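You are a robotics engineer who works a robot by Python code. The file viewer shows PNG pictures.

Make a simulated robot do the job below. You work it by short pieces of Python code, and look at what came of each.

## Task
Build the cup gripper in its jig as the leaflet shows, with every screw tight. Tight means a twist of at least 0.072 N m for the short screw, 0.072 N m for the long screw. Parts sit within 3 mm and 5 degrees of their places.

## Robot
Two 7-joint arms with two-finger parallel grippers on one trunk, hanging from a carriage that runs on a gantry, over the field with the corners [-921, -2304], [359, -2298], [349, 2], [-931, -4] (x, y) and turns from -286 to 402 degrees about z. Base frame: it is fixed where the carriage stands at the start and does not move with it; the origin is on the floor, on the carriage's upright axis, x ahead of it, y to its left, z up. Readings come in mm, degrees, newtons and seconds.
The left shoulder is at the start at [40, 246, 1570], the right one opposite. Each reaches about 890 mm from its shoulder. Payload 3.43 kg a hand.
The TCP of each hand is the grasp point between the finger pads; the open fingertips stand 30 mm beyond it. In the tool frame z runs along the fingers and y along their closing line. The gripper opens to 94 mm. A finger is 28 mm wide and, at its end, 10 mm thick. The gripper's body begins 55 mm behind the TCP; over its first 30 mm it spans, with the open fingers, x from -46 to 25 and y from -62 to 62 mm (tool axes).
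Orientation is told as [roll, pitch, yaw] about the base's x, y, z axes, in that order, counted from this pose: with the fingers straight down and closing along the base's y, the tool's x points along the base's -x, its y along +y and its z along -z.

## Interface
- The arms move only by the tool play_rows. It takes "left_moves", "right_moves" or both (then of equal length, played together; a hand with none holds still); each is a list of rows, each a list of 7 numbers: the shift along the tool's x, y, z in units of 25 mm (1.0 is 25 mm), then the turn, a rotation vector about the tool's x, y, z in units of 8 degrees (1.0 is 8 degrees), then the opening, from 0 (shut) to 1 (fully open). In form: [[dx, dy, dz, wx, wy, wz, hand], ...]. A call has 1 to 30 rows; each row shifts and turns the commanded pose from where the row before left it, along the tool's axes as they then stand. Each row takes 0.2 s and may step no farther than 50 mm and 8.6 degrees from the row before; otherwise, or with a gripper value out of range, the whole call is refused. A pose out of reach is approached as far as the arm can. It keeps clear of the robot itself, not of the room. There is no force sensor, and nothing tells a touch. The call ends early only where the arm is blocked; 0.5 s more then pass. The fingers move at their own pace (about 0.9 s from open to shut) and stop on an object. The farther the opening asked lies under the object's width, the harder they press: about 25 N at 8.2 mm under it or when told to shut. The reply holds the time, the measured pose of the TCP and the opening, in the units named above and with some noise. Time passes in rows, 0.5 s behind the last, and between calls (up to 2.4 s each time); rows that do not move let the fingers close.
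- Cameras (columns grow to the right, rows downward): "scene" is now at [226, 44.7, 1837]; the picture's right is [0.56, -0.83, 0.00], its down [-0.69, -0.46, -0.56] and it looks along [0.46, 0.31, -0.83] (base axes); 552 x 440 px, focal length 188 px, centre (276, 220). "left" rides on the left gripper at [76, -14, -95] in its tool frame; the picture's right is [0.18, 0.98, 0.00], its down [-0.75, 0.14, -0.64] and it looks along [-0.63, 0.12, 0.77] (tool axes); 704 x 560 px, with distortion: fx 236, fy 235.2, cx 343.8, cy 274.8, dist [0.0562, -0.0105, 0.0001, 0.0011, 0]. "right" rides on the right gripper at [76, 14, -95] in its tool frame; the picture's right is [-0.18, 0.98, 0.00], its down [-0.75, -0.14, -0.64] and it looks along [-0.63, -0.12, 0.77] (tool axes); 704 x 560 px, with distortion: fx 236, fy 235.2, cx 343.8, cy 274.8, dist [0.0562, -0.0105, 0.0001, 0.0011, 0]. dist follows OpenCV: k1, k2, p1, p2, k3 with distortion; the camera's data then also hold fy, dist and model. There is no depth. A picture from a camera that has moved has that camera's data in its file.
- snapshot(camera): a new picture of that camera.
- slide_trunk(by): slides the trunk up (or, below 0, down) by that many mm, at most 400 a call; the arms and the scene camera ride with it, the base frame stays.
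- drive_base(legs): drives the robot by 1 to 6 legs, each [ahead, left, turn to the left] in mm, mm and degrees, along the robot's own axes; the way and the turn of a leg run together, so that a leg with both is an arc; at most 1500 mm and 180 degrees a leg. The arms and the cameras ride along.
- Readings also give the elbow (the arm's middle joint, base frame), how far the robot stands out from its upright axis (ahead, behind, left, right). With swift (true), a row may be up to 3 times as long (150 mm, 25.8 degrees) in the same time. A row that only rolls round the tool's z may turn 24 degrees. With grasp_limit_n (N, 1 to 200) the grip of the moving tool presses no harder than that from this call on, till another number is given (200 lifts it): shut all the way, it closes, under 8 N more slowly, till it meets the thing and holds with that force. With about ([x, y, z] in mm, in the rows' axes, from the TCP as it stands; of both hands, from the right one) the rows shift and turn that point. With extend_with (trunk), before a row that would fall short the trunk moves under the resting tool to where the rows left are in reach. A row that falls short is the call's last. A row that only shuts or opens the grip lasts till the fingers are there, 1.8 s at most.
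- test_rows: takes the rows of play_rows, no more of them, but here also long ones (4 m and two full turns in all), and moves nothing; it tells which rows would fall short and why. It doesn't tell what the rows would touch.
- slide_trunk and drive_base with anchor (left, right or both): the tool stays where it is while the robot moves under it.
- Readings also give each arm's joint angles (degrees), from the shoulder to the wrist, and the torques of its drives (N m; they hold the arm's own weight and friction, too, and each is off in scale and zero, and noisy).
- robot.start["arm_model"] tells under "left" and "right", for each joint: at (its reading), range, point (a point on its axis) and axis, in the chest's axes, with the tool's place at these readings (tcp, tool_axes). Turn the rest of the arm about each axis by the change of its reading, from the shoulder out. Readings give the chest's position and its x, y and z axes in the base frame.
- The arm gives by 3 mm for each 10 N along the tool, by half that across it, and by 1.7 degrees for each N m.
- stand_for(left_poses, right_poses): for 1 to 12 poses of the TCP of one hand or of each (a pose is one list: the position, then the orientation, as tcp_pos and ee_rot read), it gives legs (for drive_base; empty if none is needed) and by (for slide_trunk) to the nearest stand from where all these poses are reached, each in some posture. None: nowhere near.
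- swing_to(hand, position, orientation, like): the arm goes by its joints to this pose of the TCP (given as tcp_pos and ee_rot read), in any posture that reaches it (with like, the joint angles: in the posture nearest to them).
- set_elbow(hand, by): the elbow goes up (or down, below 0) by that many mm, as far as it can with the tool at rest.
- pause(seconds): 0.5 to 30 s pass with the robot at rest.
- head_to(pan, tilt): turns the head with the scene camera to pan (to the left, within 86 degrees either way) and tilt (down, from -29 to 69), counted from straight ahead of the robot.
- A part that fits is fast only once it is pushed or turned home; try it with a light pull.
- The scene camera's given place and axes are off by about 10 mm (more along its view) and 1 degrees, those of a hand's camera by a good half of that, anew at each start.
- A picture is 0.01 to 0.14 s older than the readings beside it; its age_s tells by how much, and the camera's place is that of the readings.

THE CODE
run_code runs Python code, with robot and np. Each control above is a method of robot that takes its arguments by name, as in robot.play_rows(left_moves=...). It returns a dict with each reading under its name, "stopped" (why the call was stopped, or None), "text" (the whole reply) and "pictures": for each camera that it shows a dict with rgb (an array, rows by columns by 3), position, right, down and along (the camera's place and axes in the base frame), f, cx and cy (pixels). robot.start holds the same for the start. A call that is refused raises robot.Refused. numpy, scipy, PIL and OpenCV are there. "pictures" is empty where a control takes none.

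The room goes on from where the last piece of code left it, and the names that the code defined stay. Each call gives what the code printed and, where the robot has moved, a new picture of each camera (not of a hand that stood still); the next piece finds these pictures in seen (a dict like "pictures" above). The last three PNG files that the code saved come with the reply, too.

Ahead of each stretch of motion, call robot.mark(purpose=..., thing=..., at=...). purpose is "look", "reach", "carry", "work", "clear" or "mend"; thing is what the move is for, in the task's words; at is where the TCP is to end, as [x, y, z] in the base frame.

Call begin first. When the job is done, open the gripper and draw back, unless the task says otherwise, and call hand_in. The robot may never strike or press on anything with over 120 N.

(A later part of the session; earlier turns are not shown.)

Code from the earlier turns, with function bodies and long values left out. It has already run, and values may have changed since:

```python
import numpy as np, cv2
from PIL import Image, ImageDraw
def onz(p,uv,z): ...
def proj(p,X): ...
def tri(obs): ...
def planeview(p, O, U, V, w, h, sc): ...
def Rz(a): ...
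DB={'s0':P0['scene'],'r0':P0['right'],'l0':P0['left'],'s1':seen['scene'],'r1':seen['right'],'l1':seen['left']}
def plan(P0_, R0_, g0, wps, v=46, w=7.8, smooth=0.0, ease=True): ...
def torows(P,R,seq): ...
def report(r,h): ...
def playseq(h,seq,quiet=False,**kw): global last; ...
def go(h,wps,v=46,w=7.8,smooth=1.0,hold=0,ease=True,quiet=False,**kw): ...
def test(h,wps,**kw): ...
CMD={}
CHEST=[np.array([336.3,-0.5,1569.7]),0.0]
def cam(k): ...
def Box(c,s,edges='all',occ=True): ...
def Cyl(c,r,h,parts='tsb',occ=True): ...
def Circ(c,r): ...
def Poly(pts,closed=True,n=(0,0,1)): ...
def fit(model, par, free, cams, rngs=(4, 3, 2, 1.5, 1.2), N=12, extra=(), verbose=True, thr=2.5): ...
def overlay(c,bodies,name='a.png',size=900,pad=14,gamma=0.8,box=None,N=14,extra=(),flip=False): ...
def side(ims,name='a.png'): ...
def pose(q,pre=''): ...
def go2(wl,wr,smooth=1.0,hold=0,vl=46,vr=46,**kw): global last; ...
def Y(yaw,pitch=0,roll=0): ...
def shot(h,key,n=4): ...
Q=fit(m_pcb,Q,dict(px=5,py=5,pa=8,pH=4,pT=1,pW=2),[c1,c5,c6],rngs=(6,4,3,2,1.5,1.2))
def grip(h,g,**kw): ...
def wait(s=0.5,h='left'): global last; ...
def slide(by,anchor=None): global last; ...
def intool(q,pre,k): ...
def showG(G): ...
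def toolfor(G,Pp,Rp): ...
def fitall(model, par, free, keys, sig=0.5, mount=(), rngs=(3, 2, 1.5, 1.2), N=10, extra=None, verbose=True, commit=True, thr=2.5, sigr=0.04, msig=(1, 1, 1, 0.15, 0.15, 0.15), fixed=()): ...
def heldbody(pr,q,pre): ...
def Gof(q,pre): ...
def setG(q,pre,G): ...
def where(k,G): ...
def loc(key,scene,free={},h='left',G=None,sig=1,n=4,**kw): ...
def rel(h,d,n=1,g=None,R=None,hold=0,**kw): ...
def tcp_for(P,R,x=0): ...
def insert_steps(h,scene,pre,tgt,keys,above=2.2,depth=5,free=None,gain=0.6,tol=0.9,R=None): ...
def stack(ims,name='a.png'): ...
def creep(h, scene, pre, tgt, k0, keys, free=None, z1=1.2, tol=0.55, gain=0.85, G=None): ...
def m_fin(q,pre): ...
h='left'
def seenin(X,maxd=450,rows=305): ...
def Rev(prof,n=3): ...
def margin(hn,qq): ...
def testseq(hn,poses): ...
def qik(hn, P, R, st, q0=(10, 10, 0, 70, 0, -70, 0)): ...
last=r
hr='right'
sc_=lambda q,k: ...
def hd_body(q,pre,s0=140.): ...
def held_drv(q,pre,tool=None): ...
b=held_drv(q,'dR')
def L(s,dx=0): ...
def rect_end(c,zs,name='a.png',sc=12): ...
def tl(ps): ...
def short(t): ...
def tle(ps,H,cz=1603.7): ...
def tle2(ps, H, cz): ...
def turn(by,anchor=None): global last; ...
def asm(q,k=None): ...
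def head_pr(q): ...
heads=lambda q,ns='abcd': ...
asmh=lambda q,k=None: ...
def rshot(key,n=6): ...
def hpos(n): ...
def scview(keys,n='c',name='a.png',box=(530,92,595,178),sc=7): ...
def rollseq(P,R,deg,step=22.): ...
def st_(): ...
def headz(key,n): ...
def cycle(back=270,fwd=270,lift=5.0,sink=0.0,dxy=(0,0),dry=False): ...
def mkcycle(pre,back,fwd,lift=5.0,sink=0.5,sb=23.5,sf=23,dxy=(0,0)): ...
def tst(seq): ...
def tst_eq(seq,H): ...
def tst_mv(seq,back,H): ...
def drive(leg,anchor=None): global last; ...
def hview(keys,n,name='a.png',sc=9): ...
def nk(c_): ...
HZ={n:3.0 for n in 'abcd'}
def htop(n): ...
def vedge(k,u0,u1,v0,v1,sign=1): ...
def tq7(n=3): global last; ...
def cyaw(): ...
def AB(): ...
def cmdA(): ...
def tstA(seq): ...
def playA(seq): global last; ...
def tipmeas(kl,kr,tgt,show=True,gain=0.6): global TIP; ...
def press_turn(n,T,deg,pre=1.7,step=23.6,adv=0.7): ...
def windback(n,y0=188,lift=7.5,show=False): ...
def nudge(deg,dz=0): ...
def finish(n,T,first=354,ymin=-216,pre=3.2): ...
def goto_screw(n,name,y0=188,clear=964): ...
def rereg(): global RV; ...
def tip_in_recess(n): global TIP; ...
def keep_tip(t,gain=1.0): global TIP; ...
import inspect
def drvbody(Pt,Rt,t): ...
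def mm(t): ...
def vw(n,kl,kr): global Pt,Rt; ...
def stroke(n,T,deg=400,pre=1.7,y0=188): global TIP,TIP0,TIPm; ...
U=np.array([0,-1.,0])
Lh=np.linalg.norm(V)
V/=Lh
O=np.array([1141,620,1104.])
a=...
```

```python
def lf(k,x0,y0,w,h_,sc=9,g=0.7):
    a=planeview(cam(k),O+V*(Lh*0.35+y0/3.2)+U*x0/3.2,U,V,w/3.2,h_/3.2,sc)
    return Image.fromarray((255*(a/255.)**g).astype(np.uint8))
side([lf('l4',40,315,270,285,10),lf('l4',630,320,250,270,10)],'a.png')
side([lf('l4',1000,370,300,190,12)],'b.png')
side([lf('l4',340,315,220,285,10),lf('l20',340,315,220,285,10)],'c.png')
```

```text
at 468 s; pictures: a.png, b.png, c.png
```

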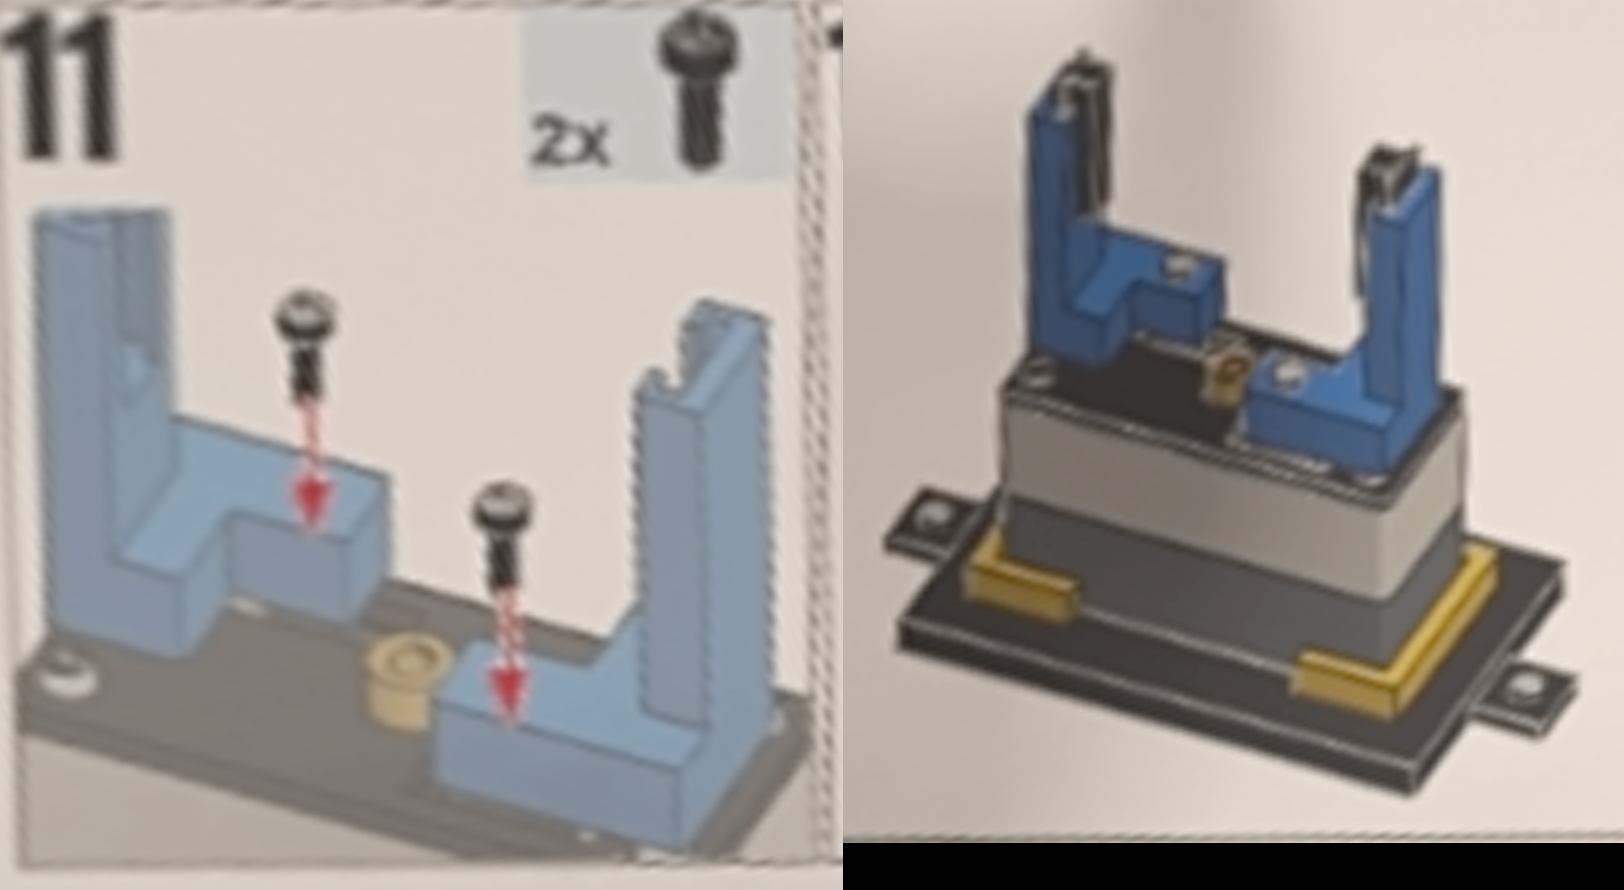

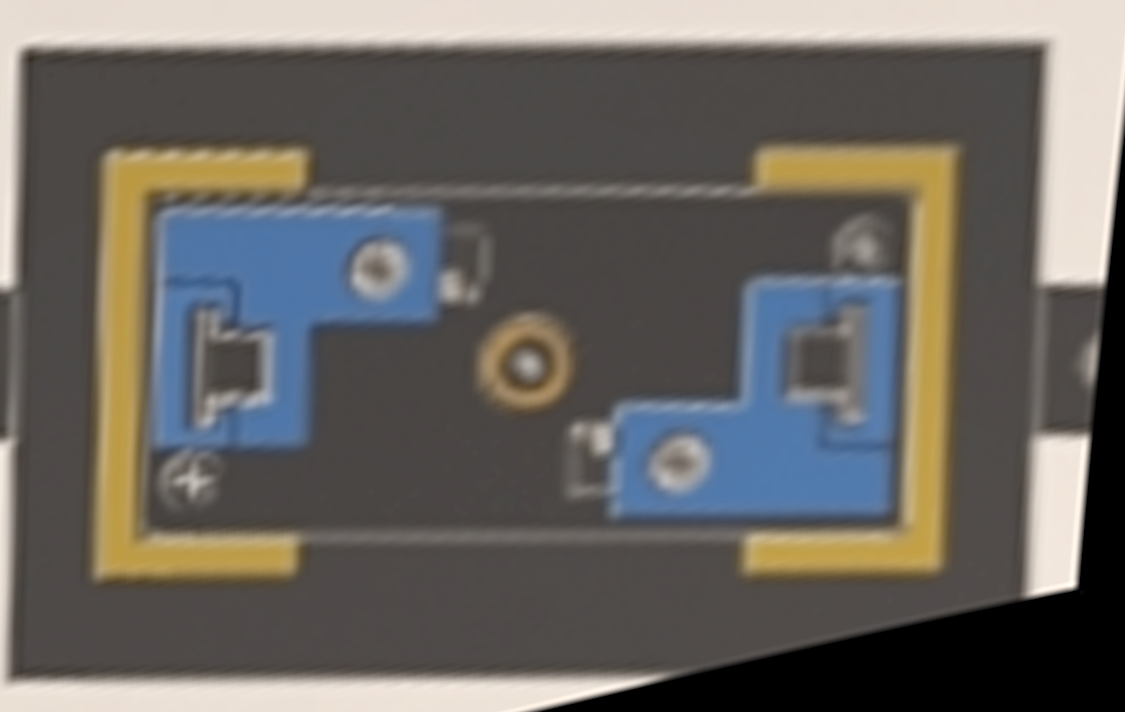

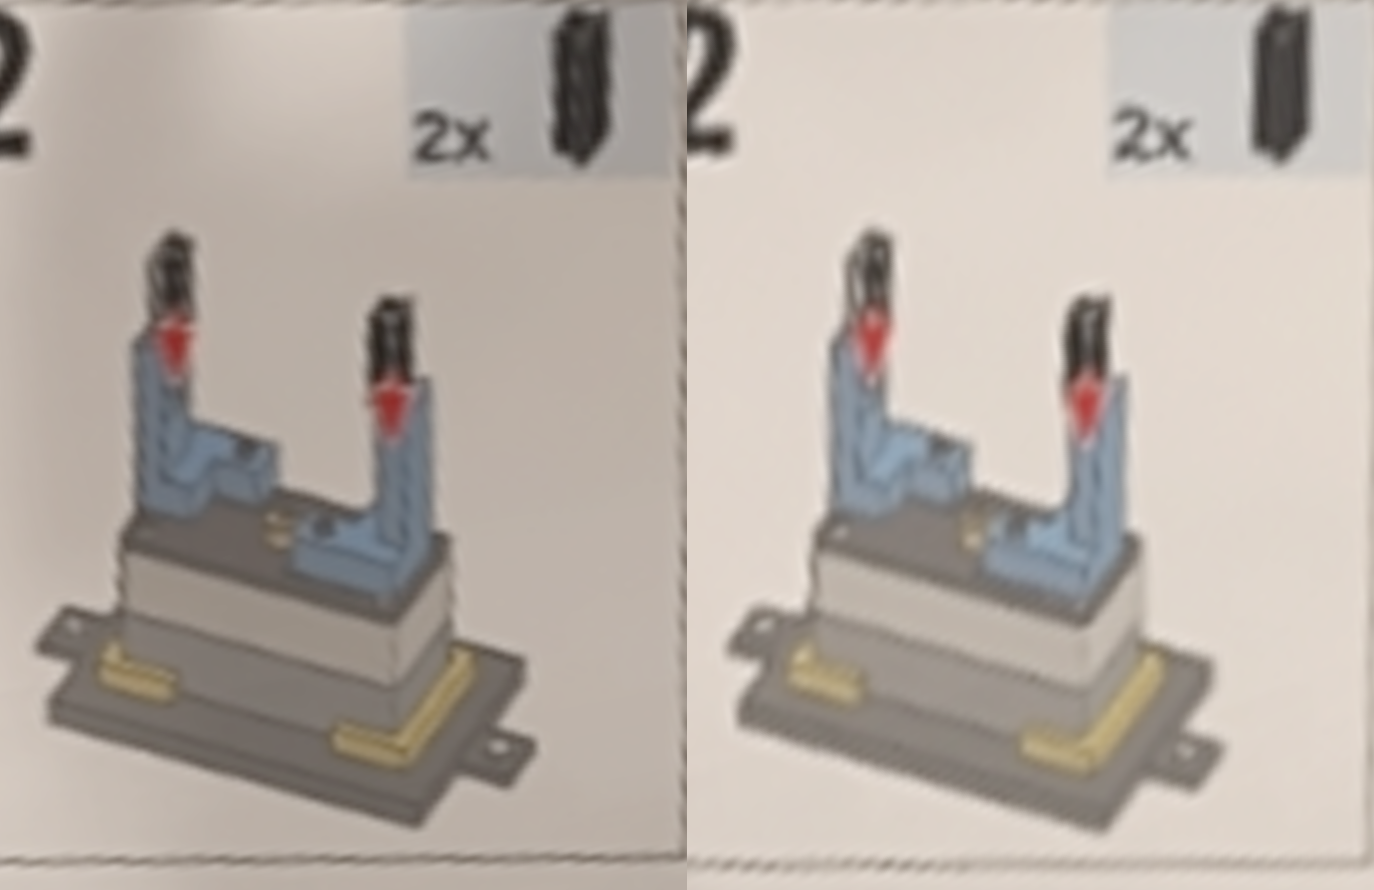

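```python
for X in [(708,155,875),(785,25,875),(768,319,860),(619,75,860)]:
    print(X,sorted(seenin(X,maxd=420,rows=305),key=lambda t:t[2])[:14])
def views(X,keys,half=45,size=420,g=0.6):
    ims=[]
    for k in keys:
        c=cam(k);uv=proj(c,X)[0];d=np.linalg.norm(np.array(X)-c['position']);r=half*236/d*1.15
        im=overlay(c,[],None,size=size,box=(uv[0]-r,uv[1]-r,uv[0]+r,uv[1]+r),gamma=g);ImageDraw.Draw(im).text((size-50,size-14),k,fill=(255,0,0));ims.append(im)
    return ims
```

```text
(708, 155, 875) [('l125', [585, 183], 214), ('l115', [543, 234], 220), ('l87', [339, 10], 226), ('l124', [566, 174], 226), ('l110', [512, 269], 231), ('l114', [530, 222], 233), ('l109', [500, 259], 244), ('l102', [487, 301], 248), ('l101', [471, 284], 263), ('l103', [449, 265], 321), ('l29', [34, 118], 323), ('r1', [413, 118], 369), ('l140', [483, 58], 392), ('l141', [482, 55], 394)]
(785, 25, 875) [('l86', [415, 278], 173), ('l85', [395, 233], 228), ('l87', [392, 220], 256), ('r2', [681, 75], 346), ('r1', [325, 197], 384)]
(768, 319, 860) [('l32', [170, 87], 173), ('l33', [172, 88], 173), ('l31', [169, 85], 174), ('r4', [536, 257], 181), ('l30', [192, 76], 195), ('r15', [264, 54], 198), ('r16', [264, 54], 198), ('r17', [264, 54], 198), ('r18', [264, 54], 198), ('r19', [264, 54], 198), ('r20', [264, 54], 198), ('r21', [264, 54], 198), ('r22', [264, 54], 198), ('r23', [264, 54], 198)]
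(619, 75, 860) [('l86', [141, 145], 178), ('l125', [394, 254], 204), ('l124', [391, 243], 218), ('l115', [382, 285], 223), ('l85', [200, 127], 235), ('l114', [381, 273], 237), ('l109', [371, 297], 258), ('l87', [220, 126], 264), ('l103', [362, 292], 347), ('r1', [335, 33], 373)]
at 468 s; pictures: none, as the robot has not moved
```

```python
a=views((708,155,875),['l125','l115','l110','l102'],half=40,size=400);b=views((785,25,875),['l86','l85','l87','r1'],half=40,size=400)
stack([side(a,None),side(b,None)],'a.png') if side(a,None) is not None else print('no')
a=views((768,319,858),['l32','r4','r61','l88'],half=22,size=400);b=views((619,75,858),['l86','l125','l115','l85'],half=22,size=400)
stack([side(a,None),side(b,None)],'b.png')
```

```text
Traceback (most recent call last):
  File "code238", line 1, in <module>
    a=views((708,155,875),['l125','l115','l110','l102'],half=40,size=400);b=views((785,25,875),['l86','l85','l87','r1'],half=40,size=400)
  File "code237", line 7, in views
    im=overlay(c,[],None,size=size,box=(uv[0]-r,uv[1]-r,uv[0]+r,uv[1]+r),gamma=g);ImageDraw.Draw(im).text((size-50,size-14),k,fill=(255,0,0));ims.append(im)
ValueError: need at least one array to concatenate
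at 468 s; pictures: none, as the robot has not moved
```

```python
def views(X,keys,half=45,size=420,g=0.6,bodies=None):
    ims=[]
    for k in keys:
        c=cam(k);uv=proj(c,X)[0];d=np.linalg.norm(np.array(X)-c['position']);r=half*236/d*1.15
        b=bodies(k) if bodies else [([Circ((0,0,0),0.01)],np.array(X,float)+[0,0,-300],np.eye(3))]
        im=overlay(c,b,None,size=size,box=(uv[0]-r,uv[1]-r,uv[0]+r,uv[1]+r),gamma=g);ImageDraw.Draw(im).text((size-50,size-14),k,fill=(255,0,0));ims.append(im)
    return ims
def grid(rows,name):
    W=max(sum(i.width for i in r) for r in rows);H=sum(max(i.height for i in r) for r in rows);im=Image.new('RGB',(W,H));y=0
    for r in rows:
        x=0
        for i in r: im.paste(i,(x,y));x+=i.width
        y+=max(i.height for i in r)
    im.save(name)
grid([views((708,155,875),['l125','l115','l110','l102'],half=40,size=400),views((785,25,875),['l86','l85','l87','r1'],half=40,size=400)],'a.png')
grid([views((768,319,858),['l32','r4','r61','l88'],half=22,size=400),views((619,75,858),['l86','l125','l115','l85'],half=22,size=400)],'b.png')
```

```text
at 468 s; pictures: a.png, b.png
```

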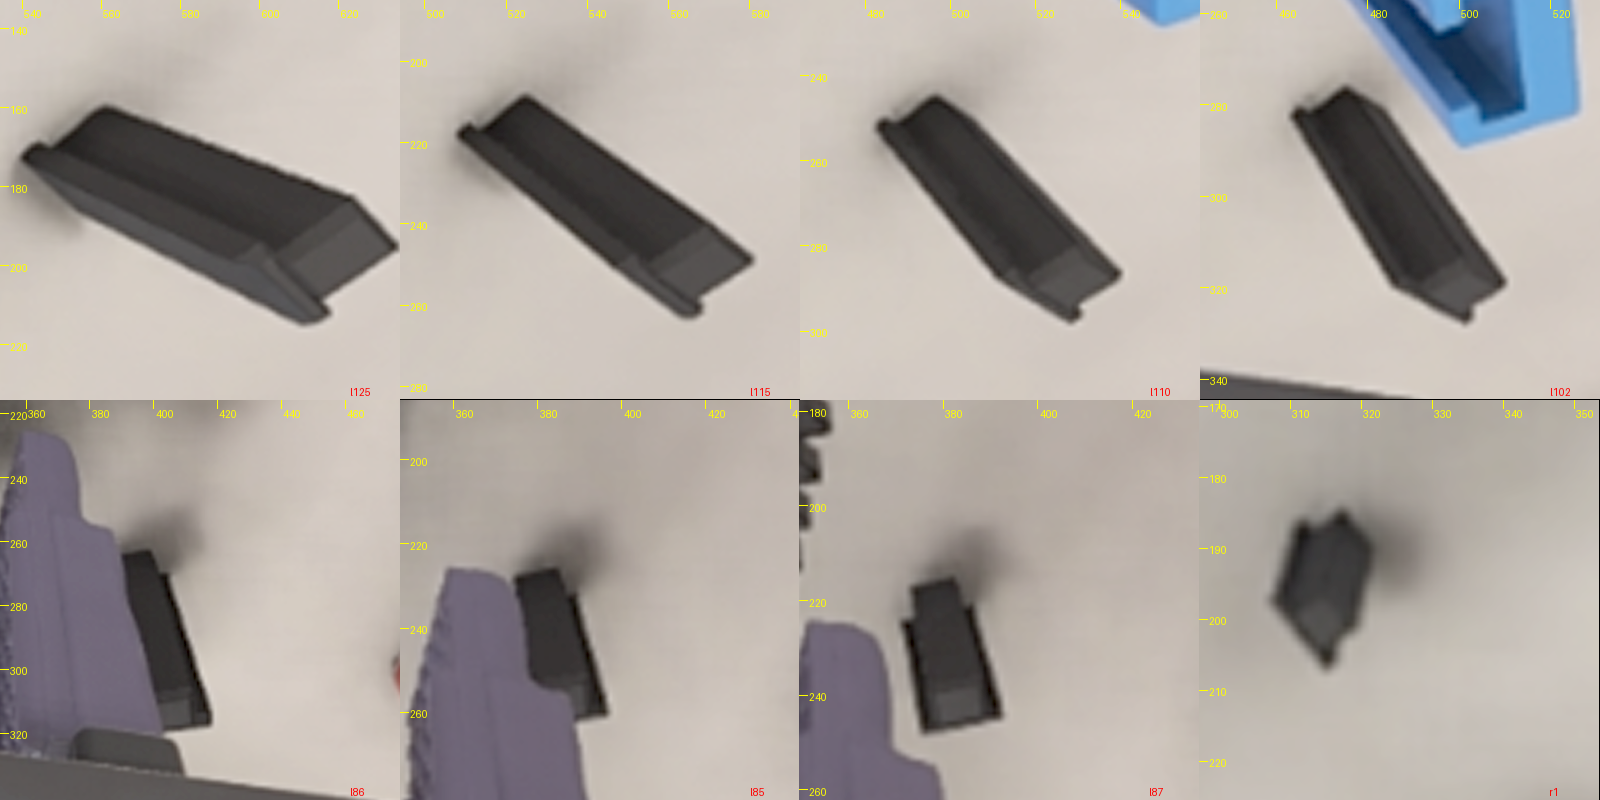

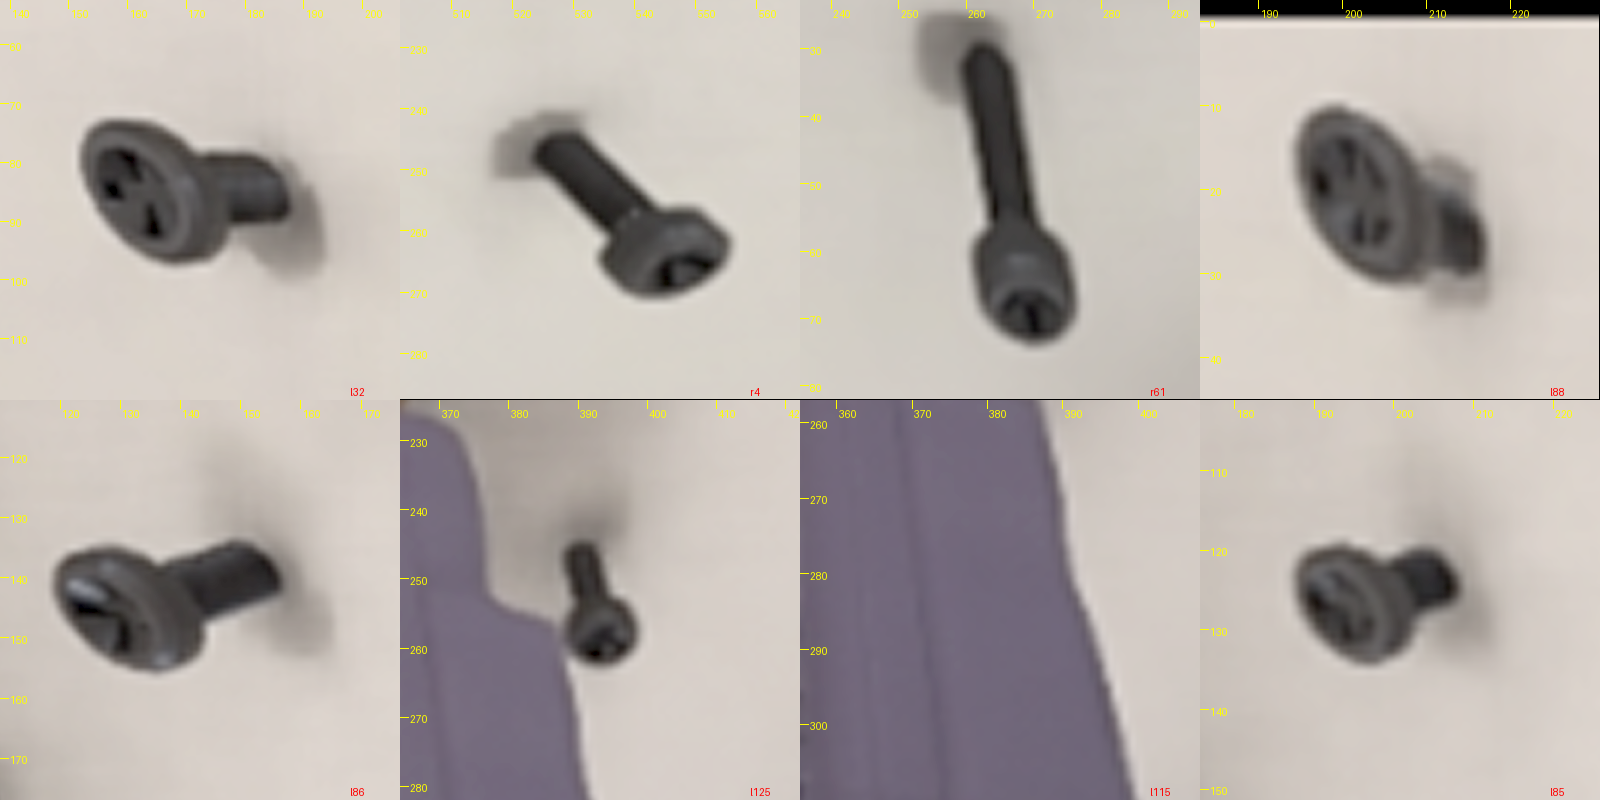

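```python
for k,uvs in [('l125',[(540,173),(545,168.5),(561,159)]),('l115',[(508,218),(524.5,208.3)]),('l87',[(373,217),(382,215),(371,224),(386,221)]),('l85',[(374.5,228),(384.5,225.7),(389.5,231.5)])]:
    print(k,[onz(cam(k),uv,848.2)[:2] for uv in uvs])
print(tri([(cam('l125'),(636,195)),(cam('l115'),(580.7,248.5)),(cam('l110'),(540.2,286.5))]))
print(tri([(cam('l125'),(624,183)),(cam('l115'),(570.5,239)),(cam('l110'),(529.5,277.5))]))
print(tri([(cam('l125'),(611,214)),(cam('l115'),(563.5,263)),(cam('l110'),(528,297.5))]))
print(tri([(cam('l86'),(418.5,317)),(cam('l85'),(396.8,260.5)),(cam('l87'),(392.7,245))]))
```

```text
l125 [array([700.04, 151.68]), array([701.18, 154.83]), array([706.95, 161.79])]
l115 [array([699.15, 152.48]), array([706.04, 161.79])]
l87 [array([770.93,  12.36]), array([780.38,  16.53]), array([770.92,   3.34]), array([787.07,  10.11])]
l85 [array([771.64,  13.17]), array([781.05,  17.61]), array([788.23,  12.06])]
(array([715.02, 157.99, 896.75]), [array([-1.2, -0.9]), array([-0. ,  0.9]), array([0.8, 0. ])])
(array([706.69, 161.83, 893.8 ]), [array([-1.5, -1. ]), array([-0.8,  0.5]), array([1.6, 0.5])])
(array([714.18, 146.33, 896.12]), [array([ 0.4, -0.2]), array([-0. ,  0.5]), array([-0.2, -0.4])])
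(array([788.49,   8.87, 895.98]), [array([-0.5,  0. ]), array([-0.3,  0.6]), array([ 0.6, -0.6])])
at 468 s; pictures: none, as the robot has not moved
```

```python
def pad_pr(q):
    H=q['uH'];t=q['ut'];d=q['ud'];w=q['uw']/2;n=q['un']/2
    pr=[Box((t/2,0,H/2),(t,2*w,H),'none'),Box((d/2,0,H/2),(d,2*n,H),'none')]
    pts=[(0,-w),(t,-w),(t,-n),(d,-n),(d,n),(t,n),(t,w),(0,w)]
    pr.append(Poly([(*p,H) for p in pts],True))
    for i in range(8):
        a=np.array(pts[i]);b=np.array(pts[(i+1)%8]);e=b-a;nn=np.array([e[1],-e[0],0]);nn=nn/np.linalg.norm(nn)
        pr.append(Poly([(*a,0),(*b,0)],False,tuple(nn)))
        if i not in (2,5): pr.append(Poly([(*a,0),(*a,H)],False,None))
    return pr
m_pad=lambda q,pre:[(pad_pr(q),*pose(q,pre))]
Q.update(uH=48.,ut=3.,ud=12.,uw=18.,un=10.5,u1x=706.9,u1y=149.2,u1z=848.2,u1a=65.4,u2x=780.6,u2y=4.2,u2z=848.2,u2a=114.)
ks=['l125','l115','l110','l102','l124','l114']
q=fit(lambda q:m_pad(q,'u1'),Q,dict(u1x=3,u1y=3,u1z=1,u1a=8,uH=3,ut=1,ud=2,uw=2,un=2),[cam(k) for k in ks],rngs=(4,3,2,1.5,1.2))
grid([views((708,155,875),ks[:4],half=40,size=400,bodies=lambda k:m_pad(q,'u1')),views((785,15,875),['l86','l85','l87','r1'],half=40,size=400,bodies=lambda k:m_pad(q,'u2'))],'a.png')
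```

```text
u1x=706.92(0.13) u1y=148.20(0.07) u1z=848.86(0.18) u1a=68.32(0.23) uH=46.58(0.13) ut=3.25(0.07) ud=12.29(0.08) uw=19.59(0.15) un=12.96(0.16) | n=[115, 102, 116, 121, 108, 109] med=0.33
at 468 s; pictures: a.png
```

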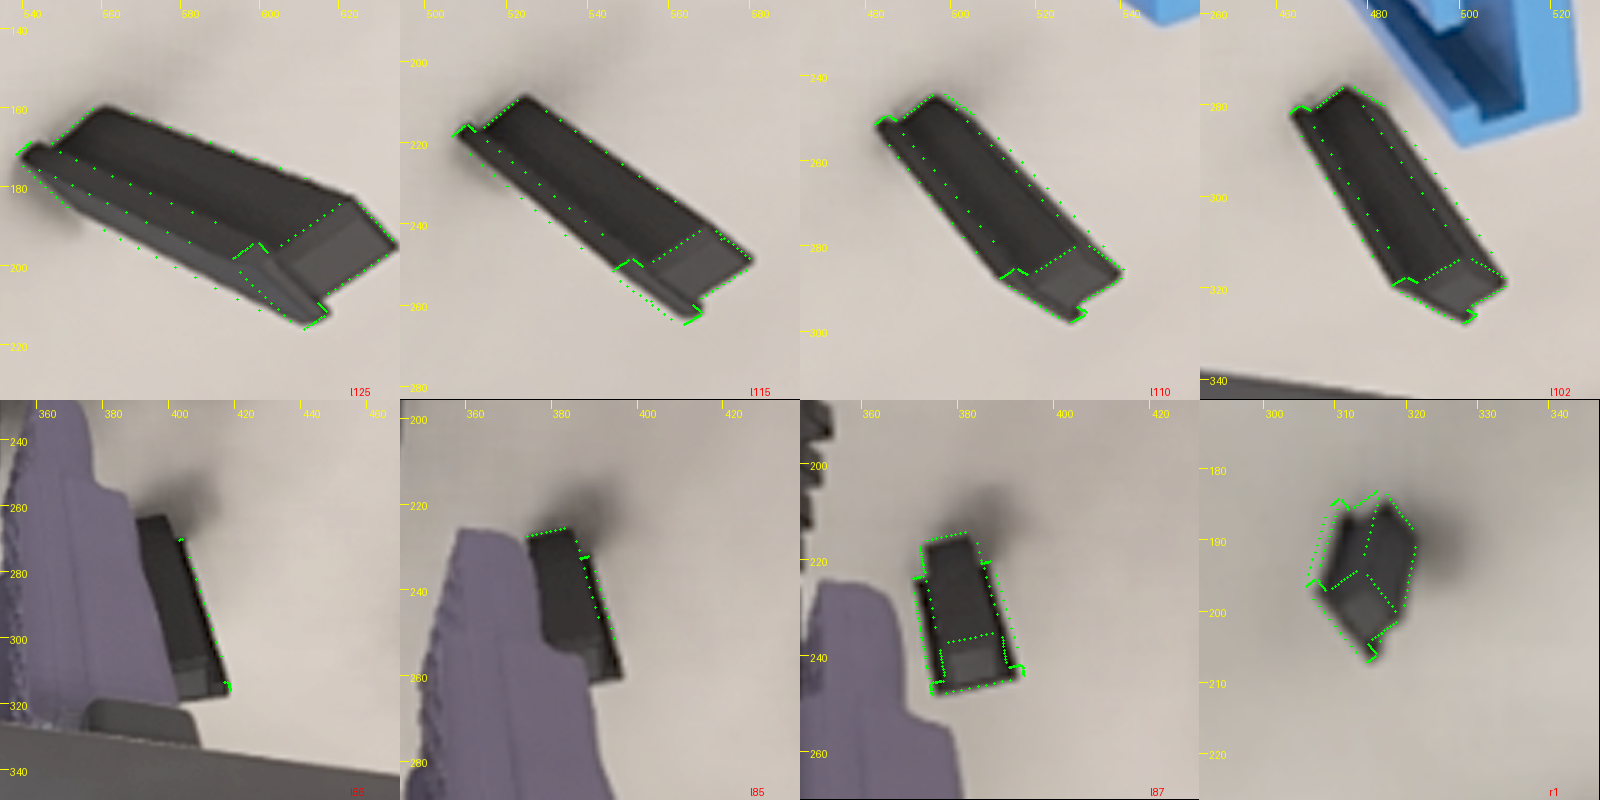

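```python
Q.update({k:q[k] for k in ['u1x','u1y','u1a','uH','ut','ud','uw','un']})
Q.update(uw=18.3,un=11.5,uH=47)
q=fitall(lambda q,k=None:m_pad(q,'u1'),Q,dict(u1x=3,u1y=3,u1a=8,uH=3,ut=1,ud=2,uw=2,un=2),ks,sig=1.0,commit=False,rngs=(3,2,1.5,1.2,1.0))
Q.update({k:q[k] for k in ['u1x','u1y','u1a','uH','ut','ud','uw','un']})
q2=fit(lambda q:m_pad(q,'u2'),Q,dict(u2x=3,u2y=3,u2a=8,uw=1,un=1),[cam(k) for k in ['l87']],rngs=(3,2,1.5,1.2))
Q.update({k:q2[k] for k in ['u2x','u2y','u2a']})
def ss_pr(q,foot=True):
    # origin: underside of head
    L=q['tL'];return [Rev([(0.1,q['tR']),(q['tH1'],q['tR'])],4),Cyl((0,0,0),q['tR'],q['tH1'],'b'),Cyl((0,0,q['tH1']),q['tR2'],q['tH']-q['tH1'],'t'),Cyl((0,0,-L),q['tr'],L,'sb' if foot else 's')]
m_ss=lambda q,pre:[(ss_pr(q),*pose(q,pre))]
print(tri([(cam('l32'),(161.5,84)),(cam('r4'),(548,266.5)),(cam('r61'),(270,69.5))]))
print(tri([(cam('l86'),(126.5,145.5)),(cam('l125'),(393.5,259.5)),(cam('l85'),(193,126))]))
print(onz(cam('l32'),(184,84),848.2),onz(cam('r4'),(527,246.5),848.2),onz(cam('r61'),(263,32),848.2))
print(onz(cam('l86'),(151.5,138.5),848.2),onz(cam('l125'),(390.3,246.5),848.2),onz(cam('l85'),(204.5,123.3),848.2))
```

```text
u1x=707.46(0.53) u1y=148.15(0.44) u1a=68.94(0.15) uH=46.80(0.13) ut=3.23(0.05) ud=12.07(0.05) uw=19.60(0.13) un=13.02(0.12)
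   l125 [-0.22 -0.22 -0.19 -0.    0.   -0.  ] n 86 med 0.09
   l115 [ 0.2  -0.73 -0.07 -0.    0.   -0.  ] n 85 med 0.08
   l110 [ 0.33  0.34 -0.11  0.01 -0.01  0.  ] n 85 med 0.16
   l102 [ 0.3   0.03 -0.22  0.01 -0.01  0.  ] n 90 med 0.17
   l124 [-0.34  0.4   0.47  0.01 -0.    0.  ] n 87 med 0.13
   l114 [-0.34  0.18 -0.08  0.    0.    0.  ] n 85 med 0.08
u2x=780.32(0.10) u2y=3.90(0.11) u2a=115.70(0.71) uw=17.95(0.19) un=17.31(0.24) | n=[109] med=0.12
(array([766.7 , 319.55, 867.49]), [array([-0.5, -0.4]), array([-1. , -0.8]), array([0.5, 1.2])])
(array([617.8 ,  75.82, 867.79]), [array([0.3, 0.1]), array([ 0.5, -0.7]), array([-0.6,  0.8])])
[767.24 320.03 848.2 ] [766.32 320.21 848.2 ] [767.01 318.04 848.2 ]
[617.55  75.37 848.2 ] [617.97  75.06 848.2 ] [617.61  75.24 848.2 ]
at 468 s; pictures: none, as the robot has not moved
```

```python
Q.update(uw=18.0,un=11.2,ut=3.1,ud=12.0,uH=47)
Q.update(tL=16.,tR=4.5,tH1=2.4,tR2=3.2,tH=3.6,tr=2.0,t1x=766.8,t1y=319.4,t1z=864.2,t2x=617.7,t2y=75.3,t2z=864.2)
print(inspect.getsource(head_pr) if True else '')
def ss_pr(q,foot=True):
    L=q['tL'];return [Rev([(0.0,q['tR']),(q['tH1'],q['tR']),(q['tH'],q['tR2'])],3),Cyl((0,0,0),q['tR'],q['tH1'],'b'),Cyl((0,0,q['tH1']),q['tR2'],q['tH']-q['tH1'],'t'),Cyl((0,0,-L),q['tr'],L,'sb' if foot else 's')]
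k1=['l32','r4','r61','l88'];k2=['l86','l125','l85','l124']
q=fitall(lambda q,k=None:m_ss(q,'t1' if k in k1 else 't2'),Q,dict(t1x=2,t1y=2,t2x=2,t2y=2,t1z=1,t2z=1,tL=1,tR=.5,tr=.3,tH=.5,tH1=.5,tR2=.5),k1+k2,sig=1.0,commit=False,rngs=(2,1.5,1.2,1.0))
grid([views((767,319,858),k1,half=22,size=400,bodies=lambda k:m_ss(q,'t1')),views((619,75,858),k2,half=22,size=400,bodies=lambda k:m_ss(q,'t2'))],'b.png')
```

```text
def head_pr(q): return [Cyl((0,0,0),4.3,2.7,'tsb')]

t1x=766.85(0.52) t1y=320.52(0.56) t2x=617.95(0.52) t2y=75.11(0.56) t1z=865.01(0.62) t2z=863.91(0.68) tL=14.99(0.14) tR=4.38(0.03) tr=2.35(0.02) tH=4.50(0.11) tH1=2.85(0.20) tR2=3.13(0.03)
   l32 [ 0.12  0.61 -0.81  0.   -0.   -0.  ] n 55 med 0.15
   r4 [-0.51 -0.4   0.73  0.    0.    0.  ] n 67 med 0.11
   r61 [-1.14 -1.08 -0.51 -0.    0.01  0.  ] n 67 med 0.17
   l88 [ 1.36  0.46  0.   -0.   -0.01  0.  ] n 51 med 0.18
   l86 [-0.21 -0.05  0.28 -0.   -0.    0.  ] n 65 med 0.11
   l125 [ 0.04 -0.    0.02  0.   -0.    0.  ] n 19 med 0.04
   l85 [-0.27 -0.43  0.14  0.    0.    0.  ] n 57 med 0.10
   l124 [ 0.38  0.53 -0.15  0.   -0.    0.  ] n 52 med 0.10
at 468 s; pictures: b.png
```

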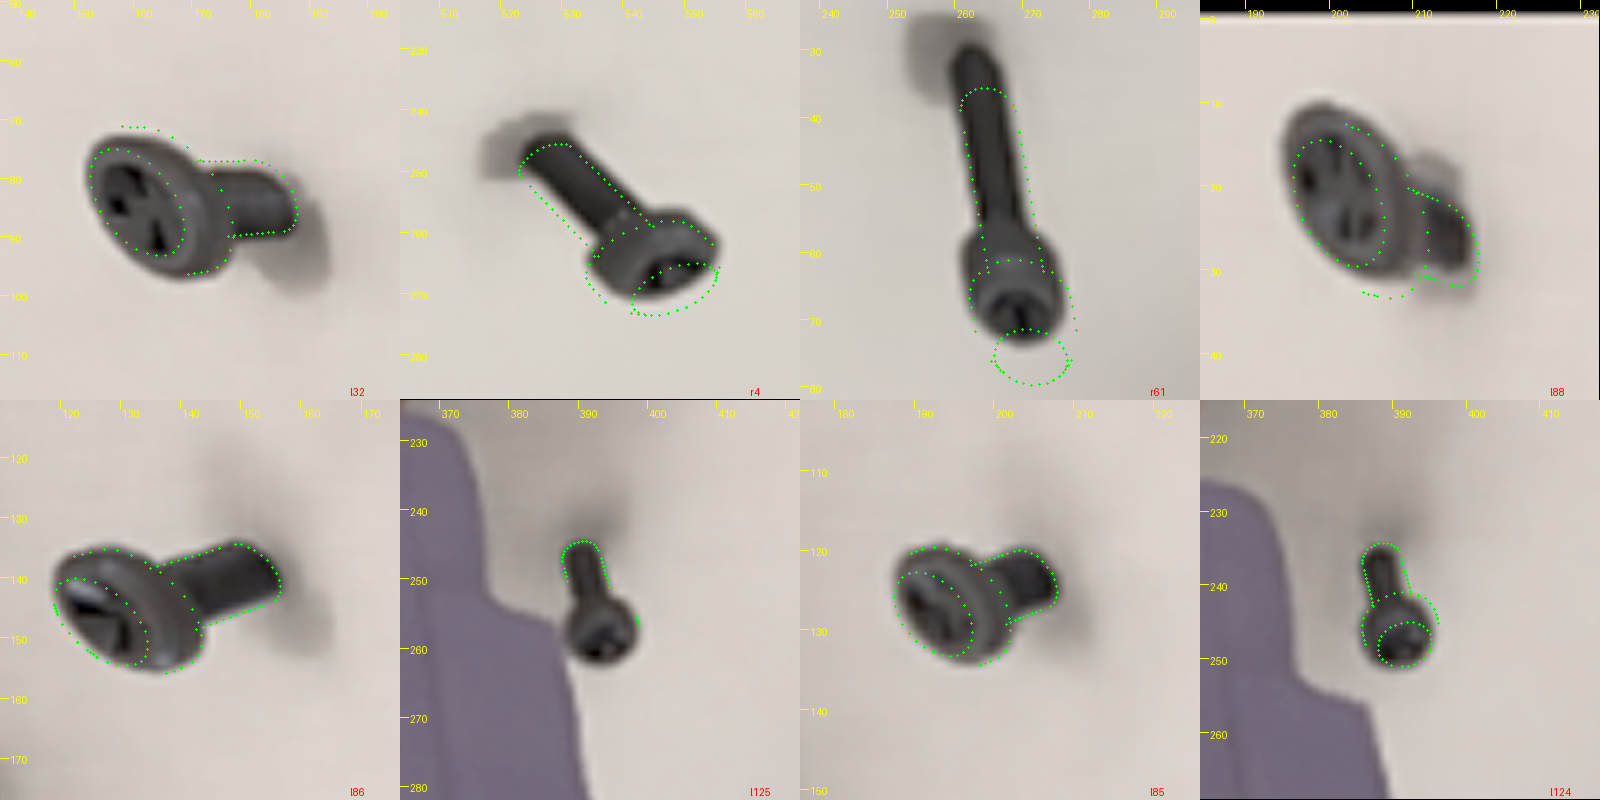

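```python
Q.update(tL=15.5,tR=4.3,tH1=2.6,tR2=3.1,tH=3.9,tr=2.1,t1x=766.8,t1y=319.8,t1z=863.8,t2x=617.9,t2y=75.1,t2z=863.8)
def finP(P,a,depth=25): return np.array(P,float)+Rz(a)@[-27.9,-15.55,85-depth+32]
RP={'fA':(finP((636.2,196.7,848.2),218.9),Y(38.9)),'fB':(finP((669.5,-3.8,848.2),177.2),Y(-2.8)),
 'pA':(finP((632.45,358.2,942),90.2),Y(-89.8)),'pAh':(finP((632.45,358.2,975),90.2),Y(-89.8)),'pB':(finP((662.9,405.5,942),-89.8),Y(90.2)),'pBh':(finP((662.9,405.5,975),-89.8),Y(90.2)),
 's1':((767,319,893),Y(90)),'s2':((618,75,893),Y(0)),'sA':((632,358,995),Y(-90)),'sA2':((632,358,995),Y(90)),'sB':((663,405,995),Y(90)),'sBh':((663,405,1070),Y(90)),
 'u1':((709,154,910),Y(-111)),'u2':((778,9,910),Y(-64)),'uA':((648,335,1095),Y(-90)),'uB':((647,428,1095),Y(90)),'uBl':((647,428,1055),Y(90))}
print(CHEST,last['right_joint angles'],last['left_joint angles'])
for st in [(295,-42,1500,43),(336,0,1500,43),(336,0,1540,50),(336,0,1560,57),(336,0,1540,60),(336,40,1540,50),(300,0,1540,57)]:
    out=[]
    for n,(P,R) in RP.items():
        qq,e=qik(hr,P,R,st);out.append('%s:%s'%(n,'%.0f'%margin(hr,qq) if e<1 else 'X%.0f'%e))
    print(st,' '.join(out))
```

```text
[array([ 295.55,  -42.37, 1625.9 ]), np.float64(43.14820986764248)] [24.6, 5.4, -18.6, 32.7, -40.8, -0.7, -14.5] [30.8, -8.3, -11.7, 58.2, -84.3, -90.9, -169.6]
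(295, -42, 1500, 43) fA:21 fB:25 pA:8 pAh:10 pB:X11 pBh:X7 s1:X11 s2:34 sA:3 sA2:9 sB:1 sBh:4 u1:18 u2:26 uA:9 uB:X3 uBl:X5
(336, 0, 1500, 43) fA:23 fB:26 pA:13 pAh:8 pB:4 pBh:2 s1:20 s2:38 sA:8 sA2:10 sB:8 sBh:5 u1:21 u2:24 uA:3 uB:2 uBl:3
(336, 0, 1540, 50) fA:29 fB:33 pA:17 pAh:12 pB:11 pBh:9 s1:25 s2:40 sA:11 sA2:17 sB:15 sBh:11 u1:18 u2:28 uA:8 uB:8 uBl:10
(336, 0, 1560, 57) fA:34 fB:35 pA:20 pAh:14 pB:17 pBh:14 s1:32 s2:40 sA:14 sA2:21 sB:21 sBh:15 u1:16 u2:28 uA:9 uB:13 uBl:15
(336, 0, 1540, 60) fA:31 fB:31 pA:16 pAh:10 pB:16 pBh:15 s1:36 s2:38 sA:17 sA2:20 sB:21 sBh:15 u1:17 u2:25 uA:5 uB:13 uBl:15
(336, 40, 1540, 50) fA:31 fB:33 pA:16 pAh:10 pB:12 pBh:11 s1:33 s2:39 sA:16 sA2:18 sB:18 sBh:15 u1:19 u2:28 uA:6 uB:13 uBl:12
(300, 0, 1540, 57) fA:30 fB:28 pA:17 pAh:11 pB:17 pBh:14 s1:34 s2:40 sA:16 sA2:20 sB:22 sBh:17 u1:17 u2:27 uA:7 uB:15 uBl:15
at 468 s; pictures: none, as the robot has not moved
```

```python
def play2(sl,sr,dry=False):
    global last
    n=max(len(sl),len(sr));sl=list(sl)+[sl[-1]]*(n-len(sl));sr=list(sr)+[sr[-1]]*(n-len(sr))
    kw=dict(left_moves=torows(CMD[h][0],CMD[h][1],sl),right_moves=torows(CMD[hr][0],CMD[hr][1],sr))
    t=robot.test_rows(**kw)['text'];print(n,t[:400])
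    if dry: return
    assert 'fall short' not in t.replace('none would fall short','') or 'every row' in t
    last=robot.play_rows(**kw)
    if last['stopped']: print(last['text']);raise RuntimeError
    CMD[h]=[sl[-1][0].copy(),sl[-1][1].copy(),sl[-1][2]];CMD[hr]=[sr[-1][0].copy(),sr[-1][1].copy(),sr[-1][2]]
    report(last,h);report(last,hr)
def tostand(P,R,st):
    # pose that, riding along to stand st, becomes (P,R)
    x,y,z,hd=st;C=Rz(CHEST[1]-hd);return C@(np.array(P,float)-[x,y,z])+CHEST[0],C@R
ST2=(336,0,1570,57)
P0,Rc,_=CMD[h]
Pp,_=tostand((520,560,1120),Y(0),ST2);print(Pp,P0)
sl=plan(P0,Rc,0,[(P0+[0,0,14],Rc,0,12),(np.r_[P0[:2]+[-3,8],P0[2]+36],Rc@Rz(-8),0,30),(Pp,Rc@Rz(-40),0,40)],smooth=0.5)
sl+=rollseq(Pp,sl[-1][1],-188,23.6)
Pf=finP((636.2,196.7,848.2),218.9)
Ph,Rh=tostand(Pf+[0,0,62],Y(38.9),ST2);print(Ph,Pf)
sr=plan(*CMD[hr],[(CMD[hr][0]+[0,-40,50],Y(85,-40),20),(Ph,Rh,46)],smooth=1.0)
print(len(sl),len(sr));play2(sl,sr,dry=True)
```

```text
[ 608.27  457.3  1175.9 ] [ 627.93  327.21 1127.65]
[ 652.8   102.64 1058.1 ] [648.15 226.32 940.2 ]
16 13
16 left hand would fall short: row 2, 3, 4 (row 2: joint 5, 7 at its end (1 is at the shoulder); short by 12.0 mm and 1.0 degrees; another posture of the arm reaches the last pose; with extend_with the robot looks for a place from which the rows are in reach)
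at 468 s; pictures: scene
```

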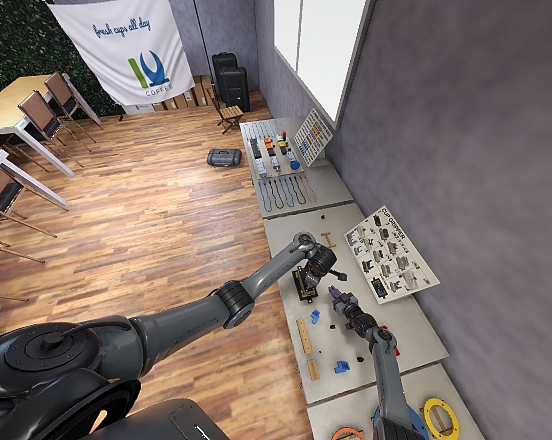

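```python
P1=P0+[0,0,9.5]
sl=[(P0+[0,0,6.5],Rc,0),(P1,Rc,0),(P1+[0,0,1.0],Rc@Rz(-6),0)];P1=sl[-1][0]
sl+=rollseq(P1,sl[-1][1],-188,23.6);R1=sl[-1][1]
sl+=plan(P1,R1,0,[(np.r_[P1[:2]+[-3,8],P1[2]+27],R1@Rz(-8),0,30),(Pp,R1@Rz(-34),0,40)],smooth=0.5)
sr=plan(*CMD[hr],[(CMD[hr][0]+[0,-40,50],Y(85,-40),20),(Ph,Rh,46)],smooth=1.0,v=30,w=6.5)
print(len(sl),len(sr));play2(sl,sr,dry=True)
```

```text
17 16
17 every row is in reach
at 468 s; pictures: scene
```

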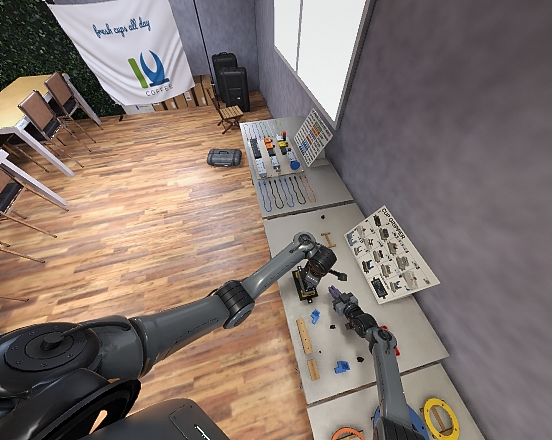

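```python
robot.mark(purpose='reach',thing='first blue finger',at=[float(x) for x in Pf])
play2(sl,sr)
print(last['left_joint angles'],last['right_joint angles'])
# arc leg from the present stand to ST2
dH=ST2[3]-CHEST[1];d=(Rz(-CHEST[1])@np.r_[np.array(ST2[:2])-CHEST[0][:2],0])[:2];print(d,dH)
print([l for l in last['text'].split('\n')][-12:])
```

```text
17 every row is in reach
left t=471.4 stop=None P=[ 608.2  462.  1176.4] rpy=[-0.2, 0.0, 2.4] gap=28.9 dP=[-0.07  4.7   0.5 ] dR=[-0.2  -0.01 -0.6 ]
   q=[26.8, -3.9, -11.7, 72.5, 11.2, -99.8, -39.4] tq=[16.16, -3.56, 0.15, 11.16, -0.01, 0.09, 0.07] chestz=1625.3
right t=471.4 stop=None P=[ 648.5  101.  1058.3] rpy=[-0.1, 0.3, 24.4] gap=45.8 dP=[-4.3  -1.64  0.2 ] dR=[-0.22  0.23 -0.65]
   q=[-9.1, 3.2, -19.3, 98.6, 3.2, -89.2, 35.1] tq=[7.87, -2.29, 0.0, 6.64, -0.06, -0.08, -0.14] chestz=1625.3
[26.8, -3.9, -11.7, 72.5, 11.2, -99.8, -39.4] [-9.1, 3.2, -19.3, 98.6, 3.2, -89.2, 35.1]
[58.49  3.24] 13.851790132357522
['right_finger_gap: 45.8', 'right_joint angles: [-9.1, 3.2, -19.3, 98.6, 3.2, -89.2, 35.1]', 'right_joint torques: [7.87, -2.29, 0.0, 6.64, -0.06, -0.08, -0.14]', 'right_elbow: [479.0, -218.1, 1286.0]', "left joints allow a turn about the tool's z of: [210.0, -270.0]", "right joints allow a turn about the tool's z of: [210.0, -280.0]", 'trunk travel left (down, up): [-777.0, 4.0]', 'robot x, y, heading: [293.3, -44.6, 43.2]', 'stands out: [624.0, 94.0, 307.0, 316.0]', 'chest position: [294.4, -41.3, 1625.3]', 'chest axes: [[0.7296, 0.6838, 0.0], [-0.6838, 0.7296, 0.0], [0.0, 0.0, 1.0]]', 'head pan, tilt: [34.1, 55.9]']
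at 471 s; pictures: scene, right, left
```

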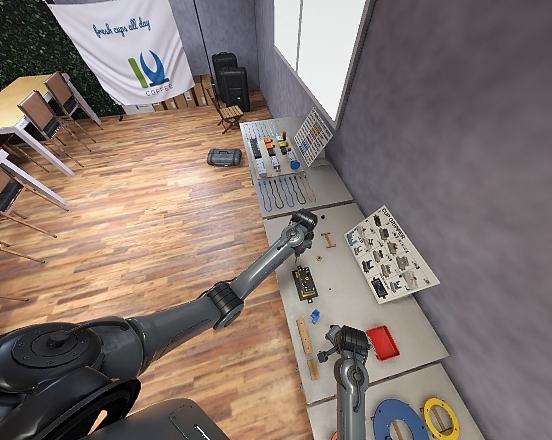

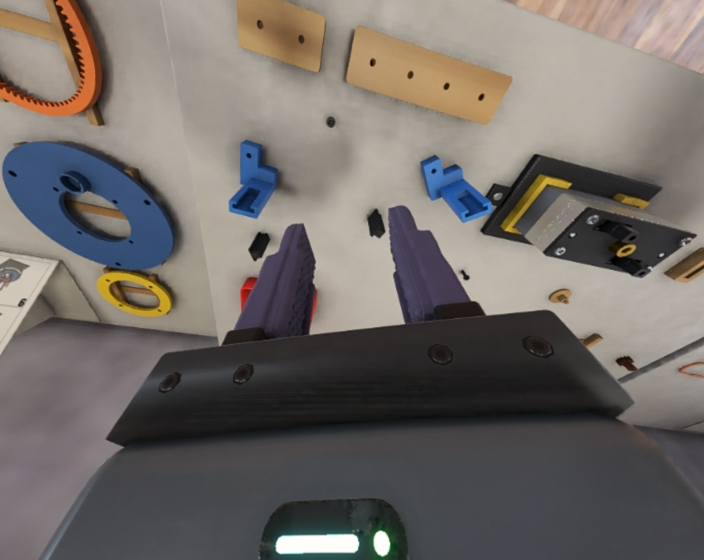

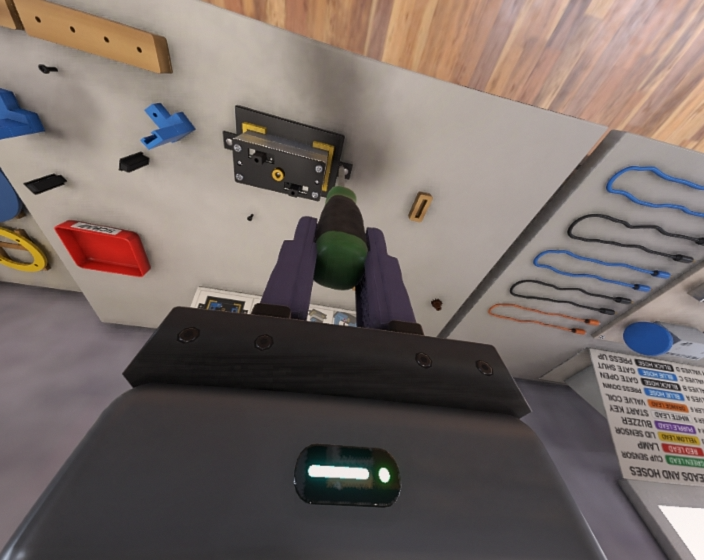

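```python
kA=nk('r');shot(hr,kA,4);print(kA)
drive([57.5,-4.5,13.8])
slide(-55)
kB=nk('r');shot(hr,kB,6);print(kB)
scF=lambda q,k=None:asmh(q)+m_fin(q,'fA')+m_fin(q,'fB')
side([overlay(cam(kB),scF(Q)+m_pad(Q,'u1'),None,size=1300,box=(0,0,704,330))],'a.png')
```

```text
r62
chest estimates [array([334.7,  -1.4]), array([336.01,  -1.11]), array([334.52,  -2.5 ])]
left t=472.9 stop=None P=[ 520.2  563.3 1176.2] rpy=[-0.1, 0.1, 16.1] gap=28.9 dP=[0.03 5.29 0.3 ] dR=[-0.12  0.07 -0.63]
   q=[26.7, -3.9, -11.8, 72.6, 11.2, -99.8, -39.4] tq=[16.73, -4.25, 0.62, 10.78, -0.09, -0.06, 0.0] chestz=1625.1
right t=472.9 stop=None P=[ 645.   219.5 1057.5] rpy=[-0.2, 0.2, 38.1] gap=45.8 dP=[-2.61 -4.56 -0.6 ] dR=[-0.28  0.03 -0.68]
   q=[-9.1, 3.2, -19.3, 98.5, 3.2, -89.2, 35.1] tq=[7.16, -2.92, 0.17, 7.0, 0.0, 0.0, -0.13] chestz=1625.1
heading 56.878850870223914 [array([ 334.98,   -1.6 , 1625.9 ]), np.float64(56.878850870223914)] None
left t=474.1 stop=None P=[ 519.4  562.7 1122.4] rpy=[-0.1, 0.1, 16.1] gap=28.9 dP=[-0.77  4.69  1.5 ] dR=[-0.12  0.07 -0.63]
   q=[26.8, -3.8, -12.4, 72.6, 13.3, -100.0, -41.0] tq=[16.46, -4.7, 0.47, 10.66, -0.15, 0.11, 0.02] chestz=1570.5
right t=474.1 stop=None P=[ 645.   220.3 1002.8] rpy=[-0.2, 0.2, 38.1] gap=45.8 dP=[-2.61 -3.76 -0.3 ] dR=[-0.28  0.03 -0.68]
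   q=[-9.0, 3.3, -20.5, 98.5, 9.1, -89.1, 30.4] tq=[7.66, -2.12, -0.24, 6.7, -0.06, 0.05, -0.07] chestz=1570.5
[-723.0, 58.0] [336.1, -2.2, 1570.5] []
r63
at 474 s; pictures: scene, right, left, a.png
```

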